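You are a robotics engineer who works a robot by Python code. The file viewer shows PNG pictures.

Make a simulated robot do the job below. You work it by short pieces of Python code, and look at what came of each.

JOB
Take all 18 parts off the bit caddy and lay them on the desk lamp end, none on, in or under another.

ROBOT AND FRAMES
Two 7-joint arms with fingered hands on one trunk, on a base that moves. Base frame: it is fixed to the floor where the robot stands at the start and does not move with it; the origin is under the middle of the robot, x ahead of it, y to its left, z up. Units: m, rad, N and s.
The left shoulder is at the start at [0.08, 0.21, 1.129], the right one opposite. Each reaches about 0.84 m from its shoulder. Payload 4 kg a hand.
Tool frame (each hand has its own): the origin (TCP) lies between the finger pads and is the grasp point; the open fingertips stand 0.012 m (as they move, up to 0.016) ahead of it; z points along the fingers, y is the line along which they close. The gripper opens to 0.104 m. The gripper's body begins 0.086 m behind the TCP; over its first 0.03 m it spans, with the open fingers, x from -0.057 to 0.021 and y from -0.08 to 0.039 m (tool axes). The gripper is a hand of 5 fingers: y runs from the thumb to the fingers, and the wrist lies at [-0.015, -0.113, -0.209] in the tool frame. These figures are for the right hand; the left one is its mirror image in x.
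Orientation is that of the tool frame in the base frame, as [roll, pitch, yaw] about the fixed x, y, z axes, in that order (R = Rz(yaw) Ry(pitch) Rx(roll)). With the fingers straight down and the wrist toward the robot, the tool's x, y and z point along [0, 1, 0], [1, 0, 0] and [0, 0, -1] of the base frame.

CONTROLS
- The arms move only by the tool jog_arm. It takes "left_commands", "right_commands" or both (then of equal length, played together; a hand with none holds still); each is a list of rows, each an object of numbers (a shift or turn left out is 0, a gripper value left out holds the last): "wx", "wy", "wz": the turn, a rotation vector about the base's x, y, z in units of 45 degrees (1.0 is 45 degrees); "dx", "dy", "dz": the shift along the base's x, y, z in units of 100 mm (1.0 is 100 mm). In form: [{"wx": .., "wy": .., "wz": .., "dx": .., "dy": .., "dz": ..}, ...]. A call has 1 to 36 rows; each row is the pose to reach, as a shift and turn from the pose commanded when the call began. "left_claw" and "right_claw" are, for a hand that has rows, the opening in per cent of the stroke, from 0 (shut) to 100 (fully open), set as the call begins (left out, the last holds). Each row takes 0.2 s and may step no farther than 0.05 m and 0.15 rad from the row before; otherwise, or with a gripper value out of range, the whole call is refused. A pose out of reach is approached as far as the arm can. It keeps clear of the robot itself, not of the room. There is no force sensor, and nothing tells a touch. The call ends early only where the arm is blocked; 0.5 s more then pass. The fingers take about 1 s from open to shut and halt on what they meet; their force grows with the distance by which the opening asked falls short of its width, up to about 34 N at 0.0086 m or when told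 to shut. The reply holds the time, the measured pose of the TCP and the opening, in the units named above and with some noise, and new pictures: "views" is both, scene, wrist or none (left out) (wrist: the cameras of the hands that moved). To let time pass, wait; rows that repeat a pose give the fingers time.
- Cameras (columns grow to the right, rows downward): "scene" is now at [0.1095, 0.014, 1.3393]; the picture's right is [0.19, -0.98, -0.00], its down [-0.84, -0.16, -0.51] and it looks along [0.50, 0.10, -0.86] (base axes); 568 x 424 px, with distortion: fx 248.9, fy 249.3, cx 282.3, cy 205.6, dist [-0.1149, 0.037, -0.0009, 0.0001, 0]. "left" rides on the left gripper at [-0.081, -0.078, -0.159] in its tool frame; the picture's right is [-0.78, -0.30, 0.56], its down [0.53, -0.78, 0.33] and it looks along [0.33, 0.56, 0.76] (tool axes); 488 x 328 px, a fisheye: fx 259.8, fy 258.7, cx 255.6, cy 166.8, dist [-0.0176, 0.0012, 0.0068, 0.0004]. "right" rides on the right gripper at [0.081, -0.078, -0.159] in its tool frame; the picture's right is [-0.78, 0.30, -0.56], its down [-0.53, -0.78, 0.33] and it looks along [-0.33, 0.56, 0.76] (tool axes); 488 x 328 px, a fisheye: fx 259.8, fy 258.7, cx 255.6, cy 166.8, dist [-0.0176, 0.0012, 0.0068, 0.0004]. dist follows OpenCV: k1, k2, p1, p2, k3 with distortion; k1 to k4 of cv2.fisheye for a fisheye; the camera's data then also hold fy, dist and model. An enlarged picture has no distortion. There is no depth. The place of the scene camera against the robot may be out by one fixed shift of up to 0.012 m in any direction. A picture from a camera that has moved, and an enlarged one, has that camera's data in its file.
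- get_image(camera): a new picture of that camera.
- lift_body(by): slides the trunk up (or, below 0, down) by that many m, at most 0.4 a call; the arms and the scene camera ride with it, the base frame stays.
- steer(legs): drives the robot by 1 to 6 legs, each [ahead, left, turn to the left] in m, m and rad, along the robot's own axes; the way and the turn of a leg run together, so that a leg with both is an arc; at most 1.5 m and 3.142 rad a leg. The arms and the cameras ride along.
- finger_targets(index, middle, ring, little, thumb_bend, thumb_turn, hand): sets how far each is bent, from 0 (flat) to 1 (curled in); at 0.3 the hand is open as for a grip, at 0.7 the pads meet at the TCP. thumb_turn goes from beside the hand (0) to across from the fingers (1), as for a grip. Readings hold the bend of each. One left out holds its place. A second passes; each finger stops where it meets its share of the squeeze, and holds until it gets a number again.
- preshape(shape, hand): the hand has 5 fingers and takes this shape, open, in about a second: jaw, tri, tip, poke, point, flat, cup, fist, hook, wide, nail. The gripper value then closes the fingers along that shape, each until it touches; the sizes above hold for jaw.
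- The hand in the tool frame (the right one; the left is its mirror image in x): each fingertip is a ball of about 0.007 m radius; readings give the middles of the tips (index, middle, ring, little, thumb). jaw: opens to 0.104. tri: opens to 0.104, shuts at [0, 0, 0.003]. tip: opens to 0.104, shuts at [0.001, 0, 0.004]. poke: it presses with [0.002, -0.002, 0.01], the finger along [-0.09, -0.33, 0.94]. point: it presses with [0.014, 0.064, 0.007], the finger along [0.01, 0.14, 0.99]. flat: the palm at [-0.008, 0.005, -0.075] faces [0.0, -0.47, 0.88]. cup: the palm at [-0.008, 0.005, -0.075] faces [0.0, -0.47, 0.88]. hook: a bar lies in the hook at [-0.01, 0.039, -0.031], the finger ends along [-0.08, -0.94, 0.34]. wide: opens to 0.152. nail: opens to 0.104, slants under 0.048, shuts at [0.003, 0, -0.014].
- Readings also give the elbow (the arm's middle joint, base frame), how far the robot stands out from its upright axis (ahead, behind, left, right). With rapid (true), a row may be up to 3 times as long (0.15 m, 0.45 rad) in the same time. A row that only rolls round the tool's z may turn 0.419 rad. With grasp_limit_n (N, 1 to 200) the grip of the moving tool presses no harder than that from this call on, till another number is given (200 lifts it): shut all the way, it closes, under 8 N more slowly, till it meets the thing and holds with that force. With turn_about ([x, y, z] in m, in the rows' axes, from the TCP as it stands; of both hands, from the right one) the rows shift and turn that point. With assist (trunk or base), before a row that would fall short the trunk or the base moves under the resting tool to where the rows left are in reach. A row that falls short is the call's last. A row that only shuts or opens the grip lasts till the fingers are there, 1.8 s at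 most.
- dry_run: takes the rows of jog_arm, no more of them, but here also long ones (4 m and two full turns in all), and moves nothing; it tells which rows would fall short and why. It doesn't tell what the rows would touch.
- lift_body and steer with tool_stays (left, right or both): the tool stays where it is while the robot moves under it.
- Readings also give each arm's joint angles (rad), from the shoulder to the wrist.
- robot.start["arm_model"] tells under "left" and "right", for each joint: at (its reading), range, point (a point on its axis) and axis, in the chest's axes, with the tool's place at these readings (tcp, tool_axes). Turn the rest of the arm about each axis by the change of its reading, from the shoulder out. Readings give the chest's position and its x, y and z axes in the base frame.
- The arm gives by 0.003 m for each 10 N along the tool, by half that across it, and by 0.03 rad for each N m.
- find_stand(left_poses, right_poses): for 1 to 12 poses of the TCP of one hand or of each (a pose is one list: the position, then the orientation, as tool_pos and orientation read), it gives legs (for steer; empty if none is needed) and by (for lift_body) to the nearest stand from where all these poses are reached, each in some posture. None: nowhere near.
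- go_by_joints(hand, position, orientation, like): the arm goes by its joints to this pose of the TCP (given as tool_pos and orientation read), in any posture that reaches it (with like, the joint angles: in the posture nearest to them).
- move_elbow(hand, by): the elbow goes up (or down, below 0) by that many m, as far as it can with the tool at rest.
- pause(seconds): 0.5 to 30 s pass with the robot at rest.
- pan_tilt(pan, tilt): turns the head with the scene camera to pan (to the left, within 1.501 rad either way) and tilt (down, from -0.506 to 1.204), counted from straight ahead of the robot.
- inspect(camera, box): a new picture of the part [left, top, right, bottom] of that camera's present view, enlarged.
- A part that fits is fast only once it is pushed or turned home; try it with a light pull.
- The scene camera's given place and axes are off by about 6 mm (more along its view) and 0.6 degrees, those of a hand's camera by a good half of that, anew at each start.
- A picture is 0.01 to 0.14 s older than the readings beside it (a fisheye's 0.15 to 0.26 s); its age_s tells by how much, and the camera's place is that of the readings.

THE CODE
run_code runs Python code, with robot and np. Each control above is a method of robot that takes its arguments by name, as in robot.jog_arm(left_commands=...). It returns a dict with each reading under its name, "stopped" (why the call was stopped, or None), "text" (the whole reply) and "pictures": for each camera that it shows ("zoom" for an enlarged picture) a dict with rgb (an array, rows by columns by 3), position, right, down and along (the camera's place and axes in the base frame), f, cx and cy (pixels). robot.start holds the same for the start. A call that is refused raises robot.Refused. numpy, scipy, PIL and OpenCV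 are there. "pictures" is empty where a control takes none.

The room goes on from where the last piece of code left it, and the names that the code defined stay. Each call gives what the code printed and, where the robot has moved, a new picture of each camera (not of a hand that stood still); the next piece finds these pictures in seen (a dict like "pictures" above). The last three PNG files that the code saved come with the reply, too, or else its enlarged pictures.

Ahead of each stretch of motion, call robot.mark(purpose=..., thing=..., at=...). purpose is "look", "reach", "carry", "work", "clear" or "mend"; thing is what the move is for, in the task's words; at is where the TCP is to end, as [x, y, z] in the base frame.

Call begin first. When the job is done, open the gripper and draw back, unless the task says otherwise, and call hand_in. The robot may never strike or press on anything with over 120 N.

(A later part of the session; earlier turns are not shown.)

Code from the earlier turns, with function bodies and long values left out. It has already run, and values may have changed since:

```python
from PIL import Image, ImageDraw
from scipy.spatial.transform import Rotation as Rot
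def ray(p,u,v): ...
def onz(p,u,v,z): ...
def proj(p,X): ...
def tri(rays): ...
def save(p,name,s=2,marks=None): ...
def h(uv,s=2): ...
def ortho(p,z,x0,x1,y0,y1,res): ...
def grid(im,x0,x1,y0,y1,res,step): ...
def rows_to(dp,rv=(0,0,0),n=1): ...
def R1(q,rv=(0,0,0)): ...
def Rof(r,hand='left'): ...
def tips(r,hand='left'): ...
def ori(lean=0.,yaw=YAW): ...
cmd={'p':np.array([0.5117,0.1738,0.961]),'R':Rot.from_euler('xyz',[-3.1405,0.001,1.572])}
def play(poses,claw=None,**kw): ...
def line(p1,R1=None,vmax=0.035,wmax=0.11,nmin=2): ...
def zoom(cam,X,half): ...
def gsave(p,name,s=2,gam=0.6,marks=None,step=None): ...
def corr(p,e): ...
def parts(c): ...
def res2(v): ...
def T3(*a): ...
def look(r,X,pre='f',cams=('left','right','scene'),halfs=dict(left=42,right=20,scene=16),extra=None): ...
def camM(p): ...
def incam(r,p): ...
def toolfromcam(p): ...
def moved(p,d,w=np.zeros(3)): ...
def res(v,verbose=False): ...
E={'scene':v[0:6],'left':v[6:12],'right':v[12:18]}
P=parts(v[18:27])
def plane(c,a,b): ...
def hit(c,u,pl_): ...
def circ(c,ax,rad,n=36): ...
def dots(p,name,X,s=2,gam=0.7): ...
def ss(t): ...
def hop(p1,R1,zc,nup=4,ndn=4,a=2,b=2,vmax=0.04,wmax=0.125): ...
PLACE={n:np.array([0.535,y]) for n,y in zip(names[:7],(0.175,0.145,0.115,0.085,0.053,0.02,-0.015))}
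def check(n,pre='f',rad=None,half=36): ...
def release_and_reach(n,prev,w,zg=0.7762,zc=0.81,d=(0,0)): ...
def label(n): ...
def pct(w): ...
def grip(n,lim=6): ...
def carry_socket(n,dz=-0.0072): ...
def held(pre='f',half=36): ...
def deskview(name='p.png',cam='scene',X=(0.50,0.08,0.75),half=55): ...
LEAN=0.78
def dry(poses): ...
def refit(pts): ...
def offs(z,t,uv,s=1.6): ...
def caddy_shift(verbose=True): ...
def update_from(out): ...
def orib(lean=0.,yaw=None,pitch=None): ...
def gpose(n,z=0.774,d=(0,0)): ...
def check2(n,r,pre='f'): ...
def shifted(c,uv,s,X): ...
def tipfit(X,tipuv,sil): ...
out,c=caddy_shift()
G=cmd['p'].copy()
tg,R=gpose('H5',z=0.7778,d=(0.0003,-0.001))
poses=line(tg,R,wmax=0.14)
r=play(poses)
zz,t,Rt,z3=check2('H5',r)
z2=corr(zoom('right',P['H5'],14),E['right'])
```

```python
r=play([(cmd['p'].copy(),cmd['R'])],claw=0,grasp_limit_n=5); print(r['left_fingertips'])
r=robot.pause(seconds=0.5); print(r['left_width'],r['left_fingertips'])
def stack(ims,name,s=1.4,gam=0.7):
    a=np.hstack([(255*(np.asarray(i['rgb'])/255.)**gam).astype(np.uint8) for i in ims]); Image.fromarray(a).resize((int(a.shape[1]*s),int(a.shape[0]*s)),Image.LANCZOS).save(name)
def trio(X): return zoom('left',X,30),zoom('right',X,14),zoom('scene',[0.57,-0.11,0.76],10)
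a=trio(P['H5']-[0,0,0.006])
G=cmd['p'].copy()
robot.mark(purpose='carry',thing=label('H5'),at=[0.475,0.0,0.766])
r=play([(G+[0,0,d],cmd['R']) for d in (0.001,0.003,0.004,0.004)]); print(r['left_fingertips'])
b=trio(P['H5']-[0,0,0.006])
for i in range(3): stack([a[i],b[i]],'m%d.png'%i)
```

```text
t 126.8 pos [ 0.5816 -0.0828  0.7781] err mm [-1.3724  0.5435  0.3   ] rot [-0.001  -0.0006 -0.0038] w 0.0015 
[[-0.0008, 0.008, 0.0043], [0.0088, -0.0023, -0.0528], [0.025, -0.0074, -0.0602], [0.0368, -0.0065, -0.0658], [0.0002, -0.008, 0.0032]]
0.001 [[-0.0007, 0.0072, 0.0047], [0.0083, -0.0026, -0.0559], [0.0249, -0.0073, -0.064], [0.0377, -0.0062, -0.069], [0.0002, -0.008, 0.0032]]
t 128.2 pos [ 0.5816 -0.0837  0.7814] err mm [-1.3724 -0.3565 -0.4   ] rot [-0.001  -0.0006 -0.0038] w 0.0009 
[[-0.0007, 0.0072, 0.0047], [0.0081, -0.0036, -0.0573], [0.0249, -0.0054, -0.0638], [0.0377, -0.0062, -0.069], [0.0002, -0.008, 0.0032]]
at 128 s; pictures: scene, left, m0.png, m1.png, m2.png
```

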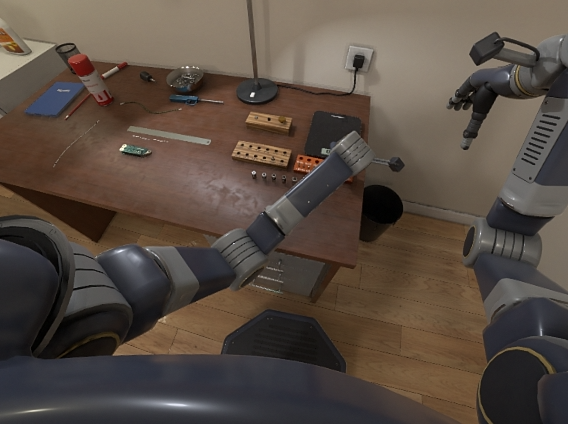

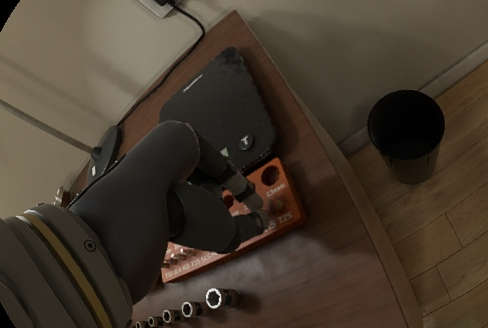

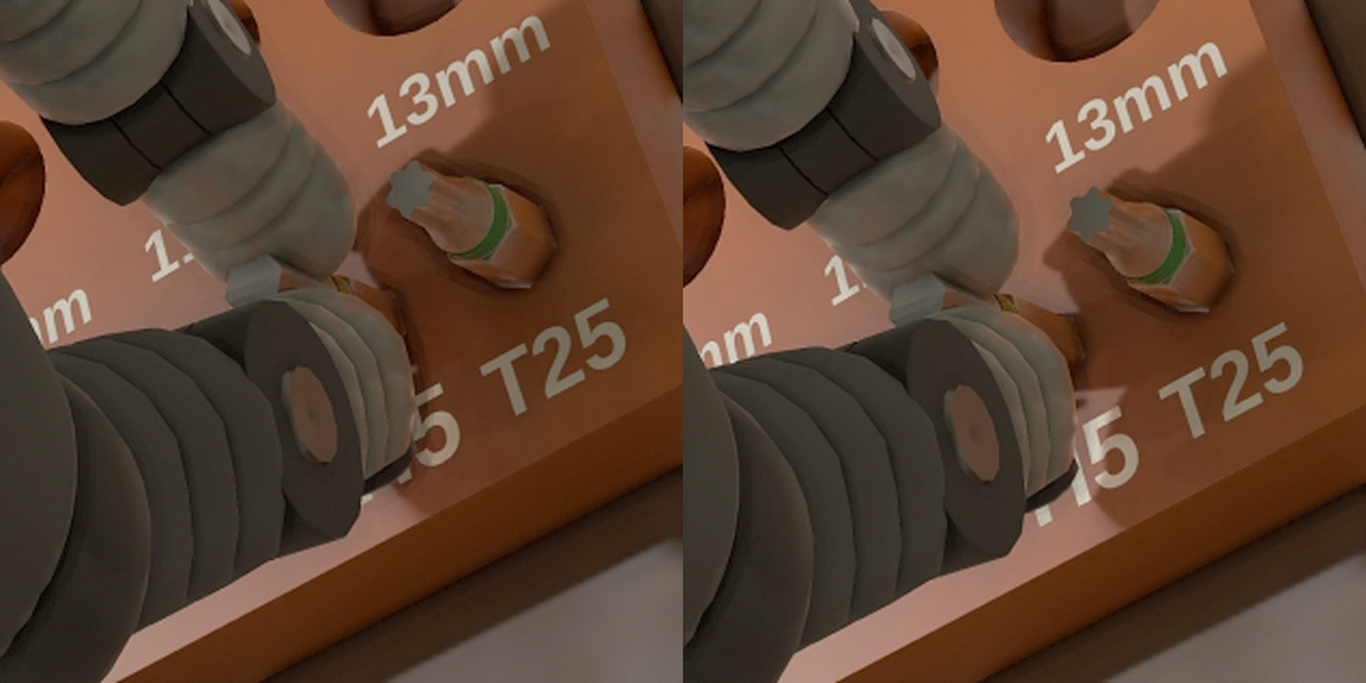

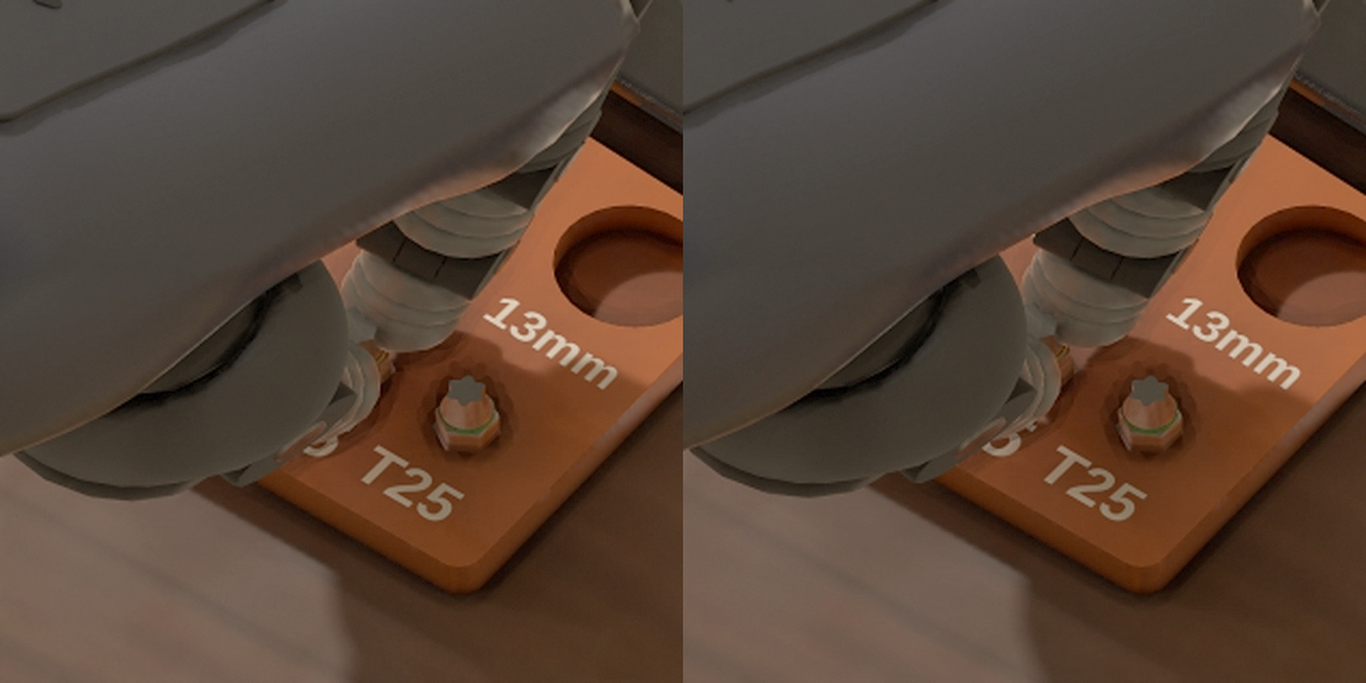

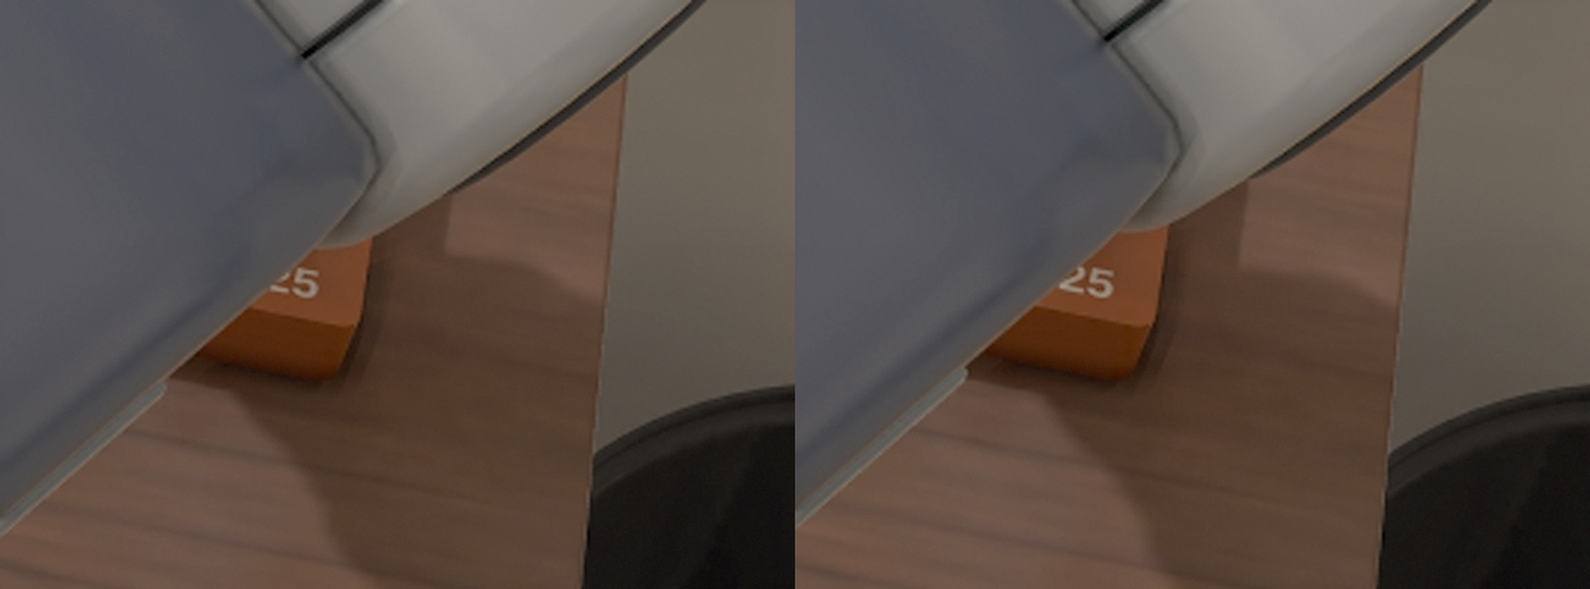

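```python
def carry_bit(n,zg,lifted=0.0,lean=LEAN,dz=0.0):
    """zg: actual TCP height at which the bit was gripped"""
    L_=zg-0.755; zp=0.750+L_*np.cos(lean)+0.0032*np.sin(lean)-0.001+dz
    tg=np.r_[PLACE[n],zp]
    robot.mark(purpose='carry',thing=label(n),at=[float(x) for x in tg])
    p0=cmd['p'].copy(); R0=cmd['R']; R1=orib(lean,yaw=-0.04); w=(R1*R0.inv()).as_rotvec()
    z0=p0[2]-lifted; zc=0.812
    ups=[d for d in (0.0015,0.005,0.010,0.017,0.025) if d>lifted+0.001]
    poses=[(np.r_[p0[:2],z0+d],R0) for d in ups]
    nl=int(np.ceil(1.35*max(np.linalg.norm((tg-p0)[:2])/0.04,np.linalg.norm(w)/0.135)))+1
    def es(t): t=np.clip(t,0,1); return 0.7*ss(t)+0.3*t
    zs=z0+0.025
    for k in range(1,nl+3):
        s=es(k/nl); sl=es(k/(nl-0))
        z=zs+(zc-zs)*ss(k/2)+(zp-zc)*ss((k-(nl+2-5))/5)
        poses.append((np.r_[p0[:2]+(tg-p0)[:2]*sl,z],Rot.from_rotvec(w*s)*R0))
    return poses
poses=carry_bit('H5',0.7783,lifted=0.004)
for p_,R_ in poses: print(p_,np.degrees((R_*poses[0][1].inv()).magnitude()).round())
r=play(poses); print(r['left_fingertips'],r['left_joint angles'],r['left_elbow'])
zz=held(half=30)
z3=zoom('scene',np.r_[PLACE['H5'],0.755],14); gsave(z3,'j3.png',1.4,0.7)
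```

```text
[ 0.583  -0.0833  0.7878] 0.0
[ 0.583  -0.0833  0.7948] 0.0
[ 0.583  -0.0833  0.8028] 0.0
[ 0.5768 -0.0781  0.8074] 3.0
[ 0.5662 -0.0693  0.812 ] 7.0
[ 0.5526 -0.0578  0.812 ] 13.0
[ 0.5371 -0.0447  0.812 ] 19.0
[ 0.5209 -0.0311  0.812 ] 26.0
[ 0.5054 -0.0181  0.812 ] 32.0
[ 0.4917 -0.0066  0.8074] 38.0
[0.4812 0.0023 0.7964] 42.0
[0.475  0.0075 0.7834] 45.0
[0.475  0.0075 0.7724] 45.0
[0.475  0.0075 0.7678] 45.0
t 131.3 pos [0.4739 0.0098 0.7685] err mm [-1.1     2.3     0.6852] rot [ 0.0042  0.0037 -0.003 ] w 0.0009 
[[-0.0007, 0.0072, 0.0047], [0.0081, -0.0036, -0.0573], [0.0249, -0.0054, -0.0638], [0.0377, -0.0062, -0.069], [0.0002, -0.008, 0.0032]] [-0.602, 0.531, -0.468, 1.237, -0.782, -1.752, 0.522] [0.1987, 0.1409, 0.8618]
tcp(cam) [0.4733 0.0086 0.7672]
at 131 s; pictures: scene, left, f.png, j3.png
```

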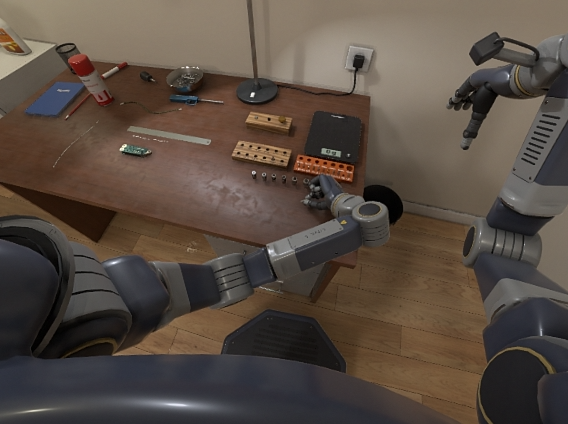

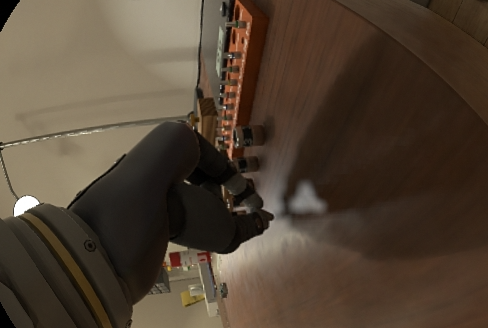

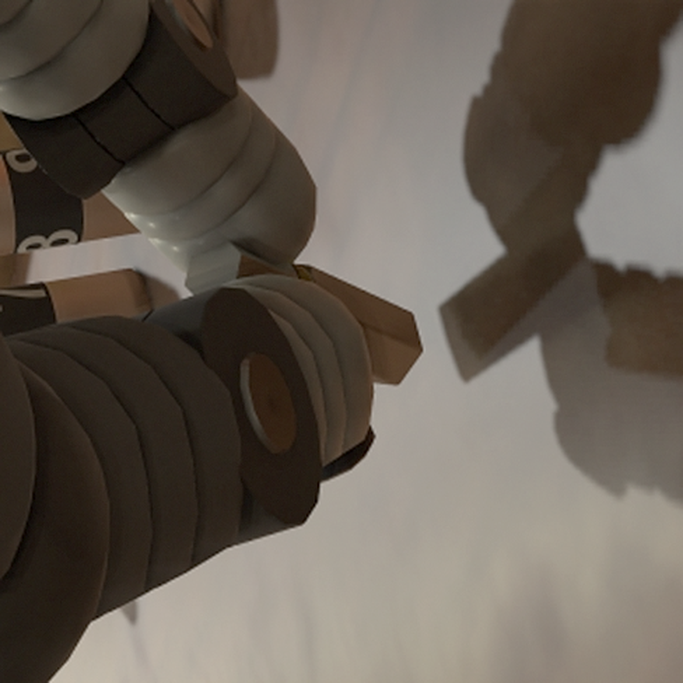

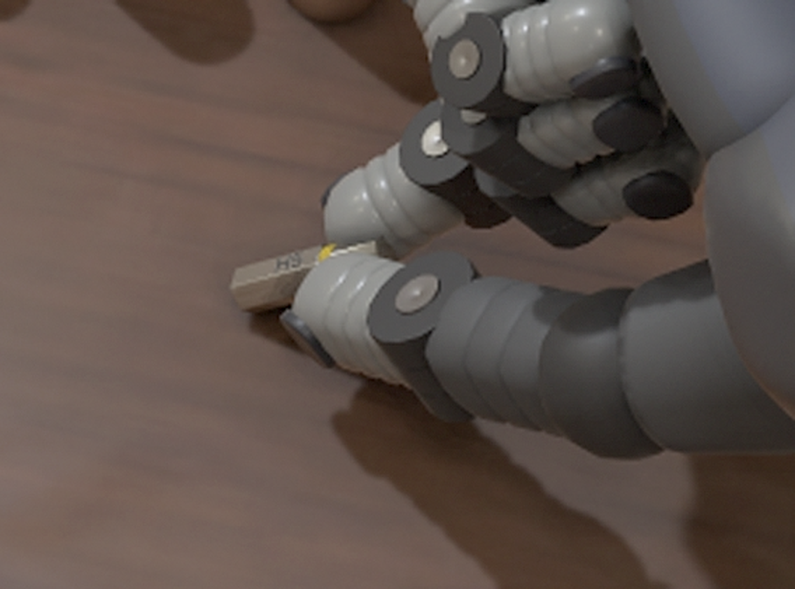

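```python
PINCH=np.array([-0.0012,-0.0009,0.003])
def leave_and_reach(n,prev,z,w=0.012,d=(0.0003,-0.0008),zc=0.808):
    robot.mark(purpose='clear',thing=label(prev),at=[float(x) for x in cmd['p']])
    play([(cmd['p'].copy(),cmd['R'])],claw=pct(w))
    tg,R=gpose(n,z=z,d=d)
    robot.mark(purpose='reach',thing=label(n),at=[float(x) for x in tg])
    p0,R0=cmd['p'].copy(),cmd['R']; w_=(R*R0.inv()).as_rotvec()
    nl=int(np.ceil(1.35*max(np.linalg.norm((tg-p0)[:2])/0.04,np.linalg.norm(w_)/0.135)))+1
    def es(t): t=np.clip(t,0,1); return 0.7*ss(t)+0.3*t
    N=1+nl+4; poses=[]
    for k in range(1,N+1):
        s=es((k-1)/nl); z_=p0[2]+(zc-p0[2])*ss(k/4)+(z-zc)*ss((k-(N-6))/5)
        poses.append((np.r_[p0[:2]+(tg-p0)[:2]*s,z_],Rot.from_rotvec(w_*s)*R0))
    return play(poses)
r=leave_and_reach('T25','H5',0.7785)
zz,t,Rt,z3=check2('T25',r)
z2=corr(zoom('right',P['T25'],14),E['right']); gsave(z2,'j2.png',1.6,0.7)
z4=zoom('scene',np.r_[PLACE['H5'],0.755],22); gsave(z4,'f2.png',1.2,0.7)
```

```text
t 132.8 pos [0.474  0.0097 0.7689] err mm [-1.      2.2     1.0852] rot [ 0.0012  0.0038 -0.003 ] w 0.0103 
t 135.8 pos [ 0.5798 -0.097   0.7783] err mm [-2.8289  0.9232 -0.2   ] rot [ 0.001   0.0004 -0.0008] w 0.0108 
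tcp(cam) [ 0.5809 -0.0971  0.7785] pinch [ 0.5801 -0.0982  0.7755] part [ 0.5816 -0.0983  0.78  ]
at 136 s; pictures: scene, left, f1.png, j2.png, f2.png
```

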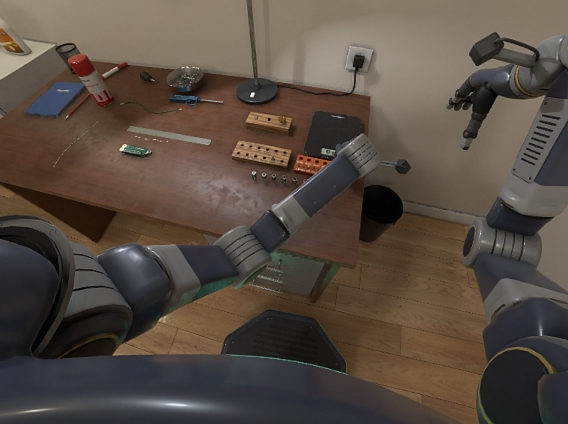

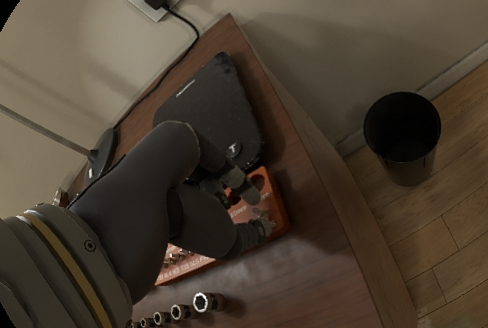

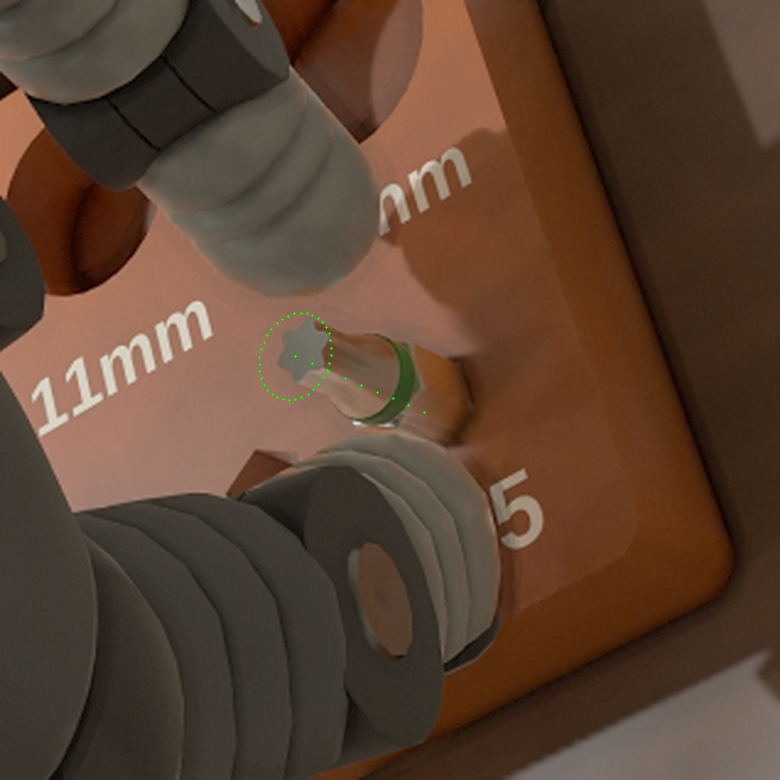

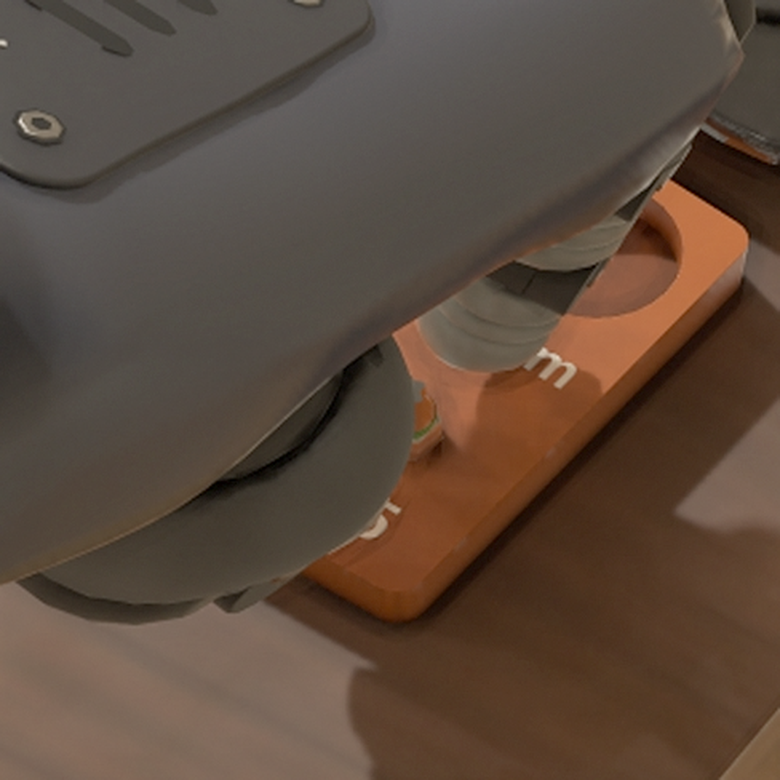

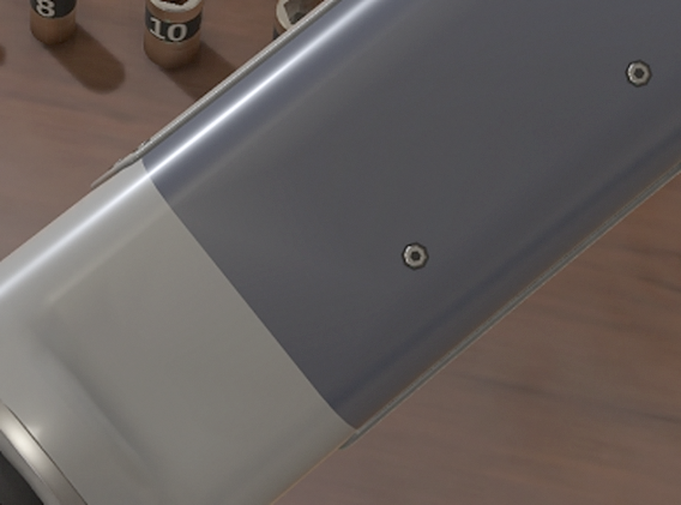

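```python
def gap(r): f=np.array(r['left_fingertips']); return float(np.linalg.norm(f[0]-f[4]))
def pick(n,lim=4):
    r=play([(cmd['p'].copy(),cmd['R'])],claw=0,grasp_limit_n=lim); print(' tips',r['left_fingertips'][0],r['left_fingertips'][4],'gap',round(gap(r),4))
    zg=(r['left_tool_pos'][2]+toolfromcam(robot.get_image(camera='left')['pictures']['left'])[0][2])/2
    G=cmd['p'].copy()
    robot.mark(purpose='carry',thing=label(n),at=[float(PLACE[n][0]),float(PLACE[n][1]),0.768])
    r=play([(G+[0,0,d],cmd['R']) for d in (0.001,0.004,0.009,0.016,0.023)]); print(' tips',r['left_fingertips'][0],r['left_fingertips'][4],'gap',round(gap(r),4))
    return r,zg
def lay(n,zg,lean=LEAN,dz=0.0):
    L_=zg-0.755; zp=0.750+L_*np.cos(lean)+0.0032*np.sin(lean)-0.001+dz
    tg=np.r_[PLACE[n],zp]; p0=cmd['p'].copy(); R0=cmd['R']; R1=orib(lean,yaw=-0.04); w=(R1*R0.inv()).as_rotvec(); zc=0.813
    nl=int(np.ceil(1.35*max(np.linalg.norm((tg-p0)[:2])/0.04,np.linalg.norm(w)/0.135)))+1
    def es(t): t=np.clip(t,0,1); return 0.7*ss(t)+0.3*t
    poses=[]
    for k in range(1,nl+3):
        s=es(k/nl); z=p0[2]+(zc-p0[2])*ss(k/2)+(zp-zc)*ss((k-(nl+2-5))/5)
        poses.append((np.r_[p0[:2]+(tg-p0)[:2]*s,z],Rot.from_rotvec(w*s)*R0))
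    r=play(poses); print(' gap',round(gap(r),4)); return r
def after(n):
    zz=held(half=30)
    z3=zoom('scene',[0.48,0.08,0.755],48); gsave(z3,'j3.png',1.6,0.8)
r,zg=pick('T25')
if gap(r)>0.0125: r=lay('T25',zg)
after('T25')
```

```text
t 136.7 pos [ 0.5826 -0.0981  0.7796] err mm [-0.0289 -0.1768  1.1   ] rot [-0.     -0.0006  0.0002] w 0.0 
 tips [-0.0015, 0.0039, 0.0039] [0.0, -0.0118, 0.0026] gap 0.0158
t 138.2 pos [ 0.5815 -0.0975  0.8036] err mm [-1.1289  0.4232  2.1   ] rot [ 0.0001  0.0014 -0.0008] w 0.0 
 tips [-0.0023, 0.0027, 0.0033] [0.0, -0.0118, 0.0026] gap 0.0147
t 140.9 pos [ 0.4335 -0.0135  0.7712] err mm [-1.5     1.5     2.5002] rot [0.0023 0.0059 0.0001] w 0.0 
 gap 0.0147
tcp(cam) [ 0.4348 -0.013   0.7692]
at 141 s; pictures: scene, left, f.png, j3.png
```

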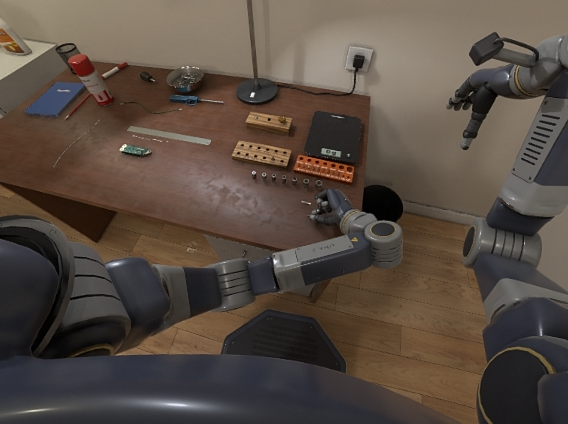

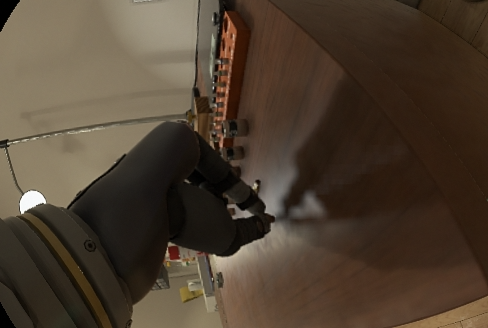

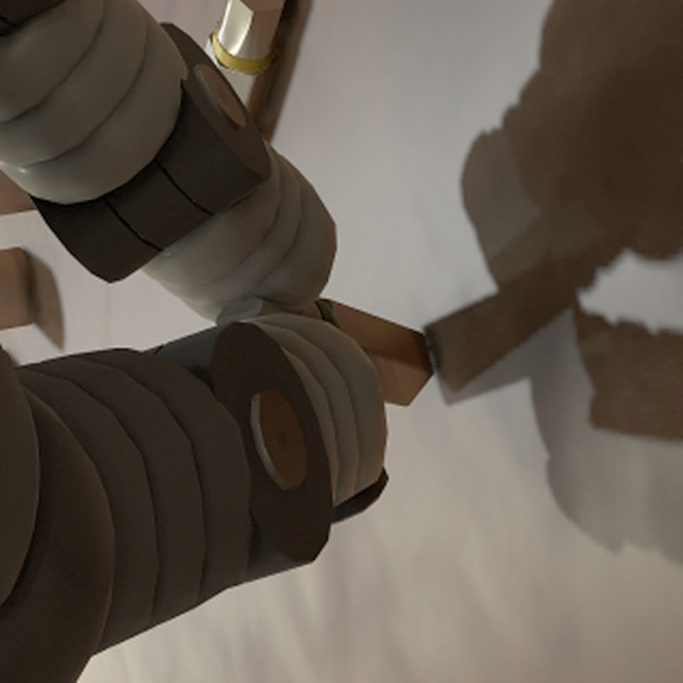

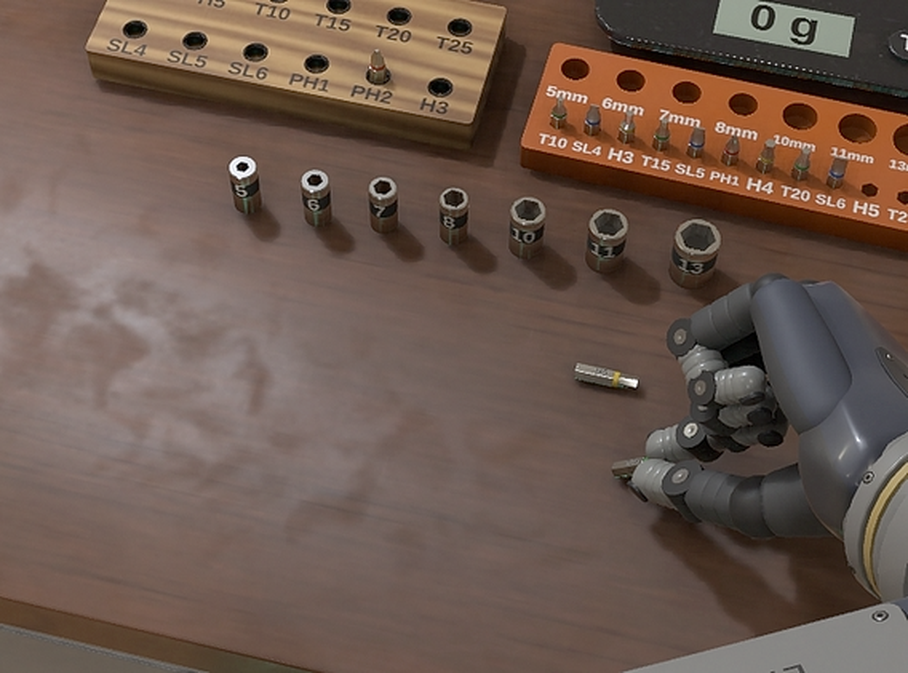

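```python
out,c=caddy_shift(); out=out[out[:,3]>0.8]; update_from(out)
r=leave_and_reach('SL6','T25',0.778,d=(0.0008,-0.0010))
def chk(n,r,half=28):
    z=zoom('left',P[n]-[0,0,0.006],half); t,R=toolfromcam(z)
    zr_=r['left_tool_pos'][2]; z=moved(z,np.array([0,0,(zr_-t[2])/2])); t,R=toolfromcam(z); z=corr(z,E['left'])
    c=t+R.apply(PINCH); ax=np.array([np.r_[c[:2],zz_] for zz_ in np.arange(0.764,0.7801,0.002)])
    dots(z,'f1.png',np.r_[ax,circ(ax[-1],[0,0,1],0.003)],1.6); print('tcp',t,'pinch',c,'part',P[n],'mark px',(proj(z,ax[-1])[0]+.5)*1.6-.5)
    return z,c
zz,cc=chk('SL6',r)
z2=corr(zoom('right',P['SL6'],14),E['right']); gsave(z2,'j2.png',1.4,0.7)
```

```text
[[ 0.015   0.      0.008   0.9281]
 [-0.01   -0.0008  0.008   0.9301]
 [-0.035  -0.0016  0.008   0.9531]
 [-0.06   -0.0024  0.008   0.9463]
 [-0.085  -0.0032  0.008   0.8748]
 [-0.105  -0.0036  0.008   0.8617]]
t 142.4 pos [ 0.4336 -0.0136  0.7714] err mm [-1.4     1.4     2.7002] rot [0.0023 0.0059 0.0001] w 0.0097 
t 145.4 pos [ 0.5814 -0.0674  0.78  ] err mm [-1.2274  0.612   2.    ] rot [0.0012 0.0054 0.0032] w 0.0096 
tcp [ 0.5817 -0.0677  0.7792] pinch [ 0.581  -0.0688  0.7762] part [ 0.5811 -0.0682  0.78  ] mark px [300.7689 334.8499]
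at 145 s; pictures: scene, left, f1.png, j2.png
```

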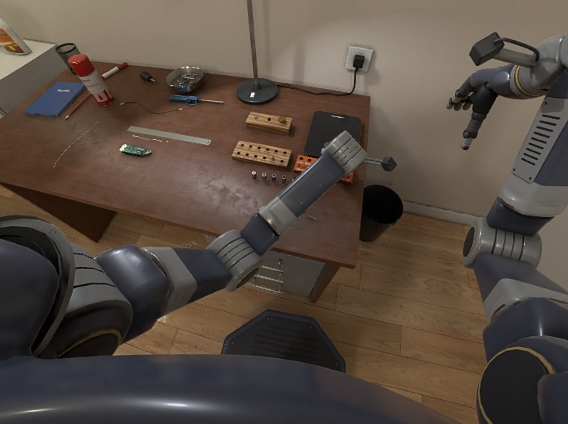

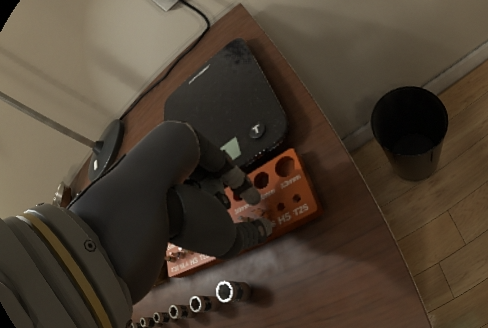

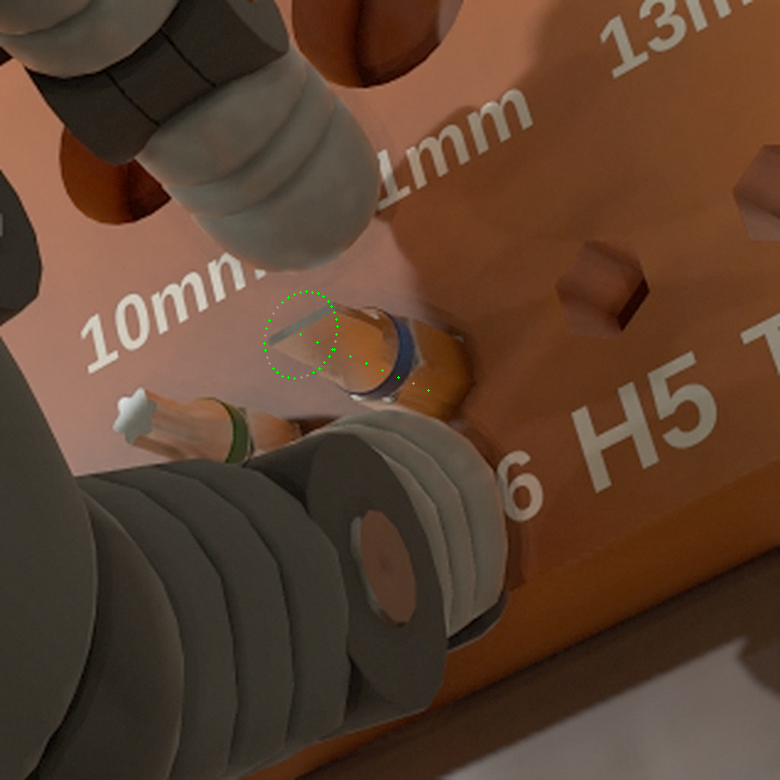

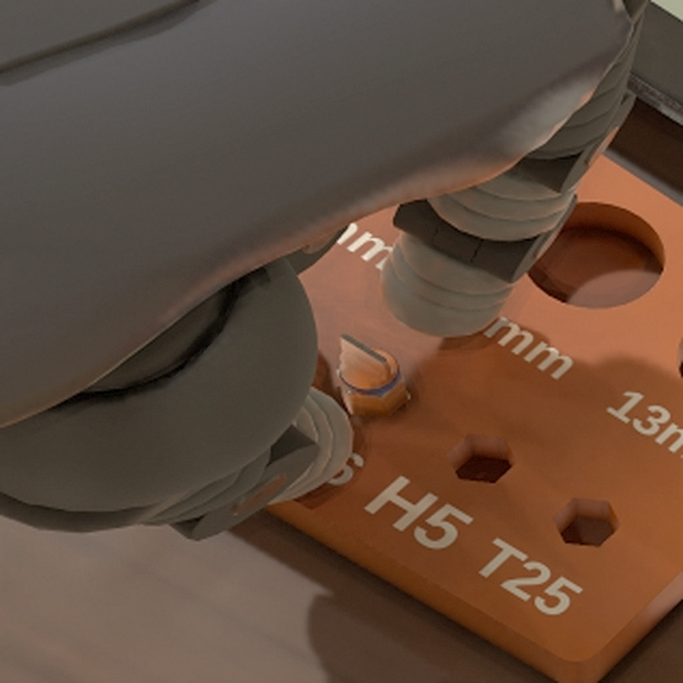

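```python
PINCH=np.array([-0.0012,-0.0025,0.003])
def trim(dx,dy,dz=0):
    play([(cmd['p']+cmd['R'].apply([dx,dy,0])*[1,1,0]+[0,0,dz],cmd['R'])])
trim(0,0.002)
r,zg=pick('SL6')
zz=held(half=30)
```

```text
t 146.0 pos [ 0.583  -0.0674  0.7788] err mm [-1.6222  0.6919  0.8   ] rot [0.0011 0.0034 0.0032] w 0.0096 
t 146.9 pos [ 0.5828 -0.0672  0.7791] err mm [-1.8222  0.8919  1.1   ] rot [-0.0009  0.0034  0.0002] w 0.0032 
 tips [-0.0018, 0.0058, 0.0029] [0.0002, -0.01, 0.0028] gap 0.0159
t 148.2 pos [ 0.5831 -0.0669  0.8011] err mm [-1.5222  1.1919  0.1   ] rot [-0.0009  0.0034  0.0002] w 0.0 
 tips [-0.0024, 0.0043, 0.0033] [0.0006, -0.0069, 0.003] gap 0.0116
tcp(cam) [ 0.5847 -0.0676  0.8024]
at 148 s; pictures: scene, left, f.png
```

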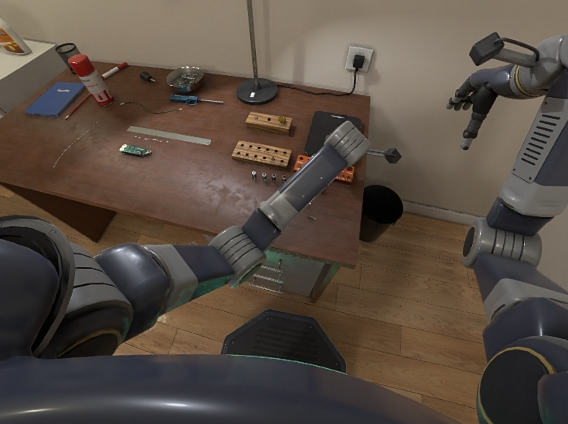

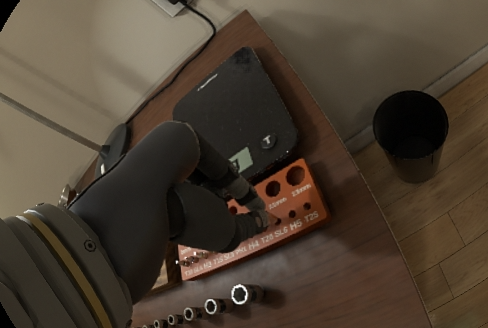

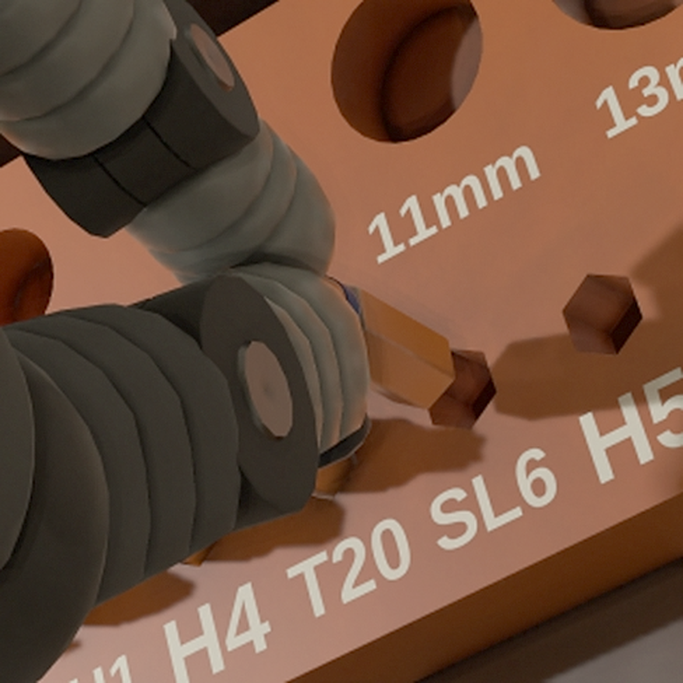

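```python
r=lay('SL6',zg,dz=0.001)
after('SL6')
```

```text
t 150.7 pos [0.4358 0.0313 0.7716] err mm [0.8    1.3    2.6359] rot [ 0.0071  0.0014 -0.0051] w 0.0 
 gap 0.0113
tcp(cam) [0.4337 0.0311 0.7689]
at 151 s; pictures: scene, left, f.png, j3.png
```

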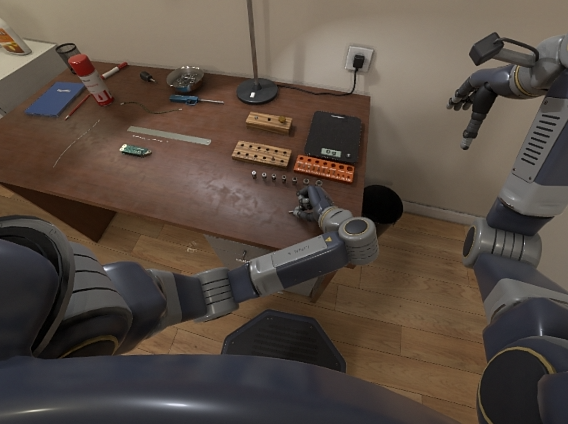

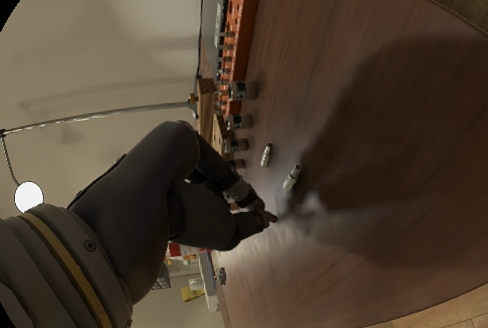

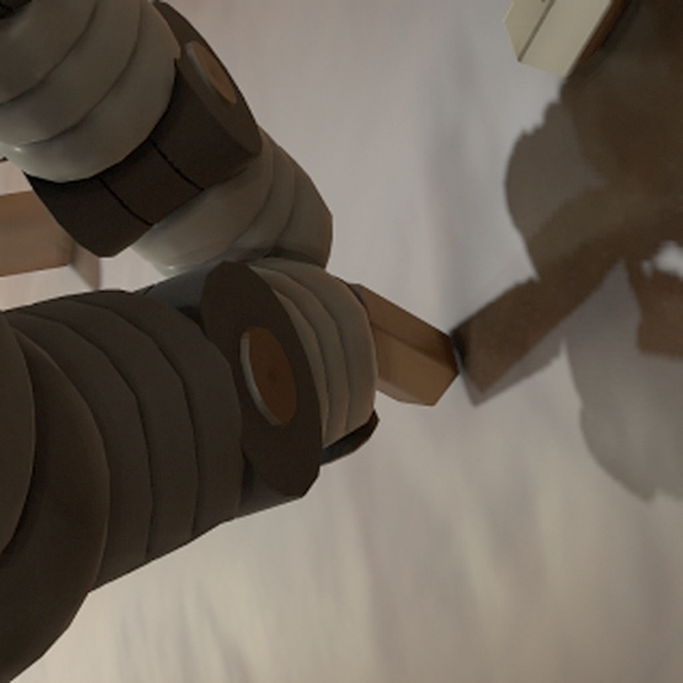

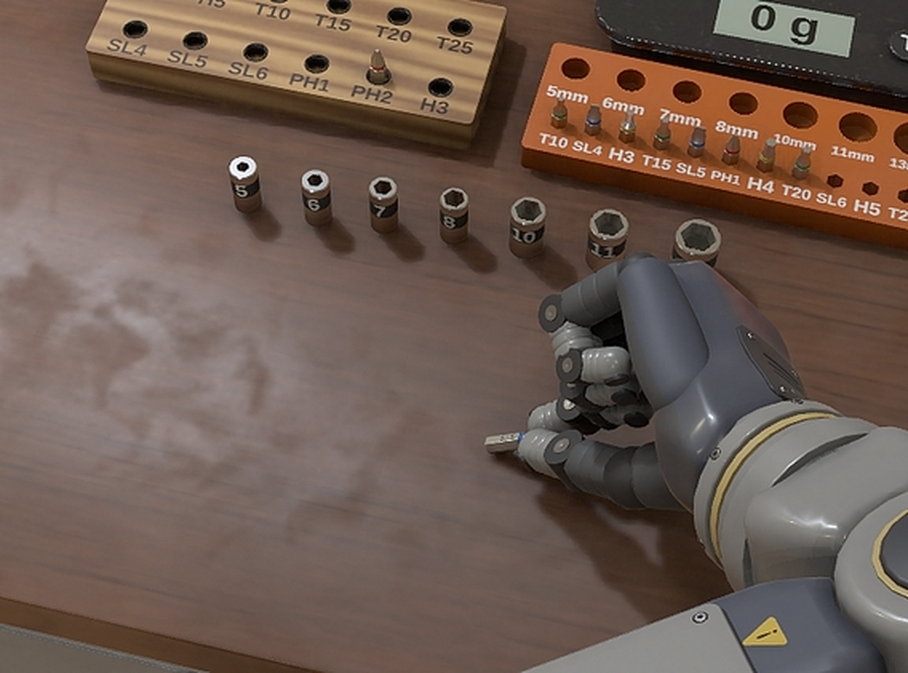

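```python
PINCH=np.array([-0.0014,-0.002,0.003])
out,c=caddy_shift(); out=out[out[:,3]>0.8]; update_from(out)
r=leave_and_reach('T20','SL6',0.778,d=(0.0008,-0.0008))
zz,cc=chk('T20',r)
z2=corr(zoom('right',P['T20'],14),E['right']); gsave(z2,'j2.png',1.4,0.7)
```

```text
[[ 0.015   0.0004  0.0076  0.9256]
 [-0.01   -0.0004  0.0076  0.9313]
 [-0.035  -0.0012  0.0076  0.9348]
 [-0.06   -0.002   0.008   0.8955]
 [-0.085  -0.0024  0.008   0.8733]
 [-0.105  -0.0028  0.008   0.8958]]
t 152.2 pos [0.436  0.0313 0.7718] err mm [1.     1.3    2.8359] rot [ 0.005  -0.0006 -0.0042] w 0.0123 
t 155.2 pos [ 0.5831 -0.0521  0.7803] err mm [-2.4397  0.8005  2.3   ] rot [ 0.0039 -0.0017  0.0022] w 0.0124 
tcp [ 0.5839 -0.0522  0.7799] pinch [ 0.582  -0.0536  0.7767] part [ 0.5829 -0.0534  0.78  ] mark px [300.5212 338.5202]
at 155 s; pictures: scene, left, f1.png, j2.png
```

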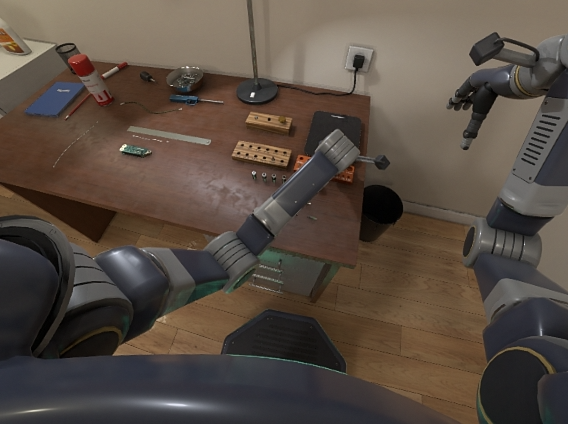

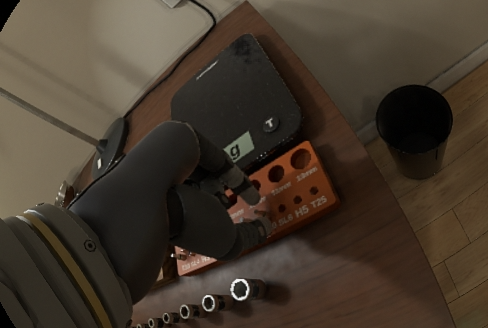

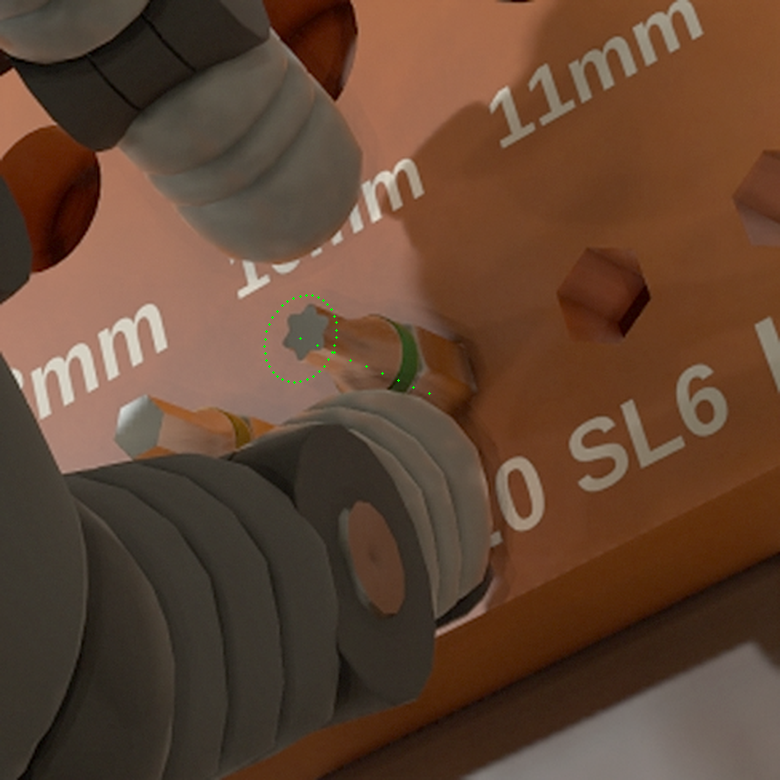

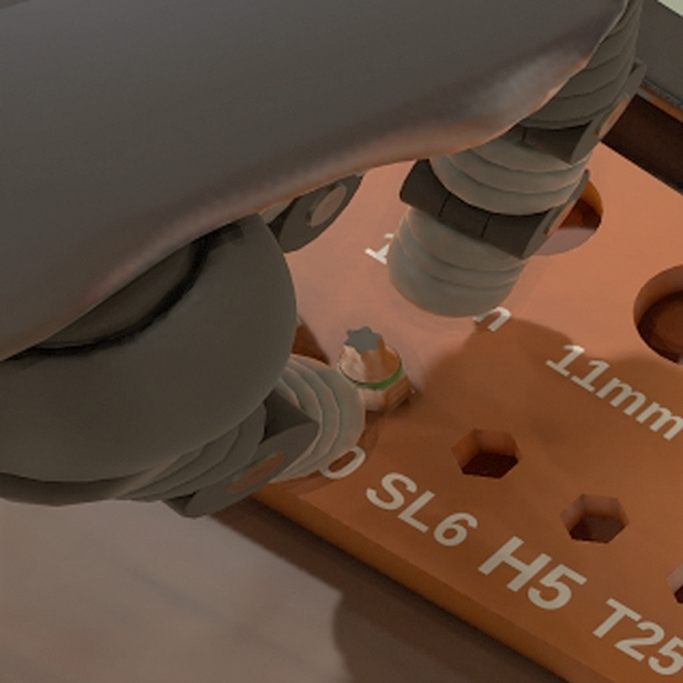

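```python
r,zg=pick('T20')
if gap(r)>0.0125: r=lay('T20',zg)
after('T20')
```

```text
t 156.5 pos [ 0.5835 -0.0513  0.7801] err mm [-2.0397  1.6005  2.1   ] rot [ 0.004   0.0002 -0.0018] w 0.0002 
 tips [-0.0011, 0.0043, 0.0044] [-0.0001, -0.0094, 0.0031] gap 0.0138
t 157.9 pos [ 0.5836 -0.0516  0.8032] err mm [-1.9397  1.3005  2.2   ] rot [ 0.004  -0.0007  0.0012] w 0.0002 
 tips [-0.0006, 0.0051, 0.004] [-0.0001, -0.0094, 0.0031] gap 0.0145
t 160.4 pos [0.4717 0.0536 0.7704] err mm [-3.3   1.1   1.38] rot [0.0041 0.0015 0.0009] w 0.0002 
 gap 0.0132
tcp(cam) [0.4736 0.0548 0.7708]
at 160 s; pictures: scene, left, f.png, j3.png
```

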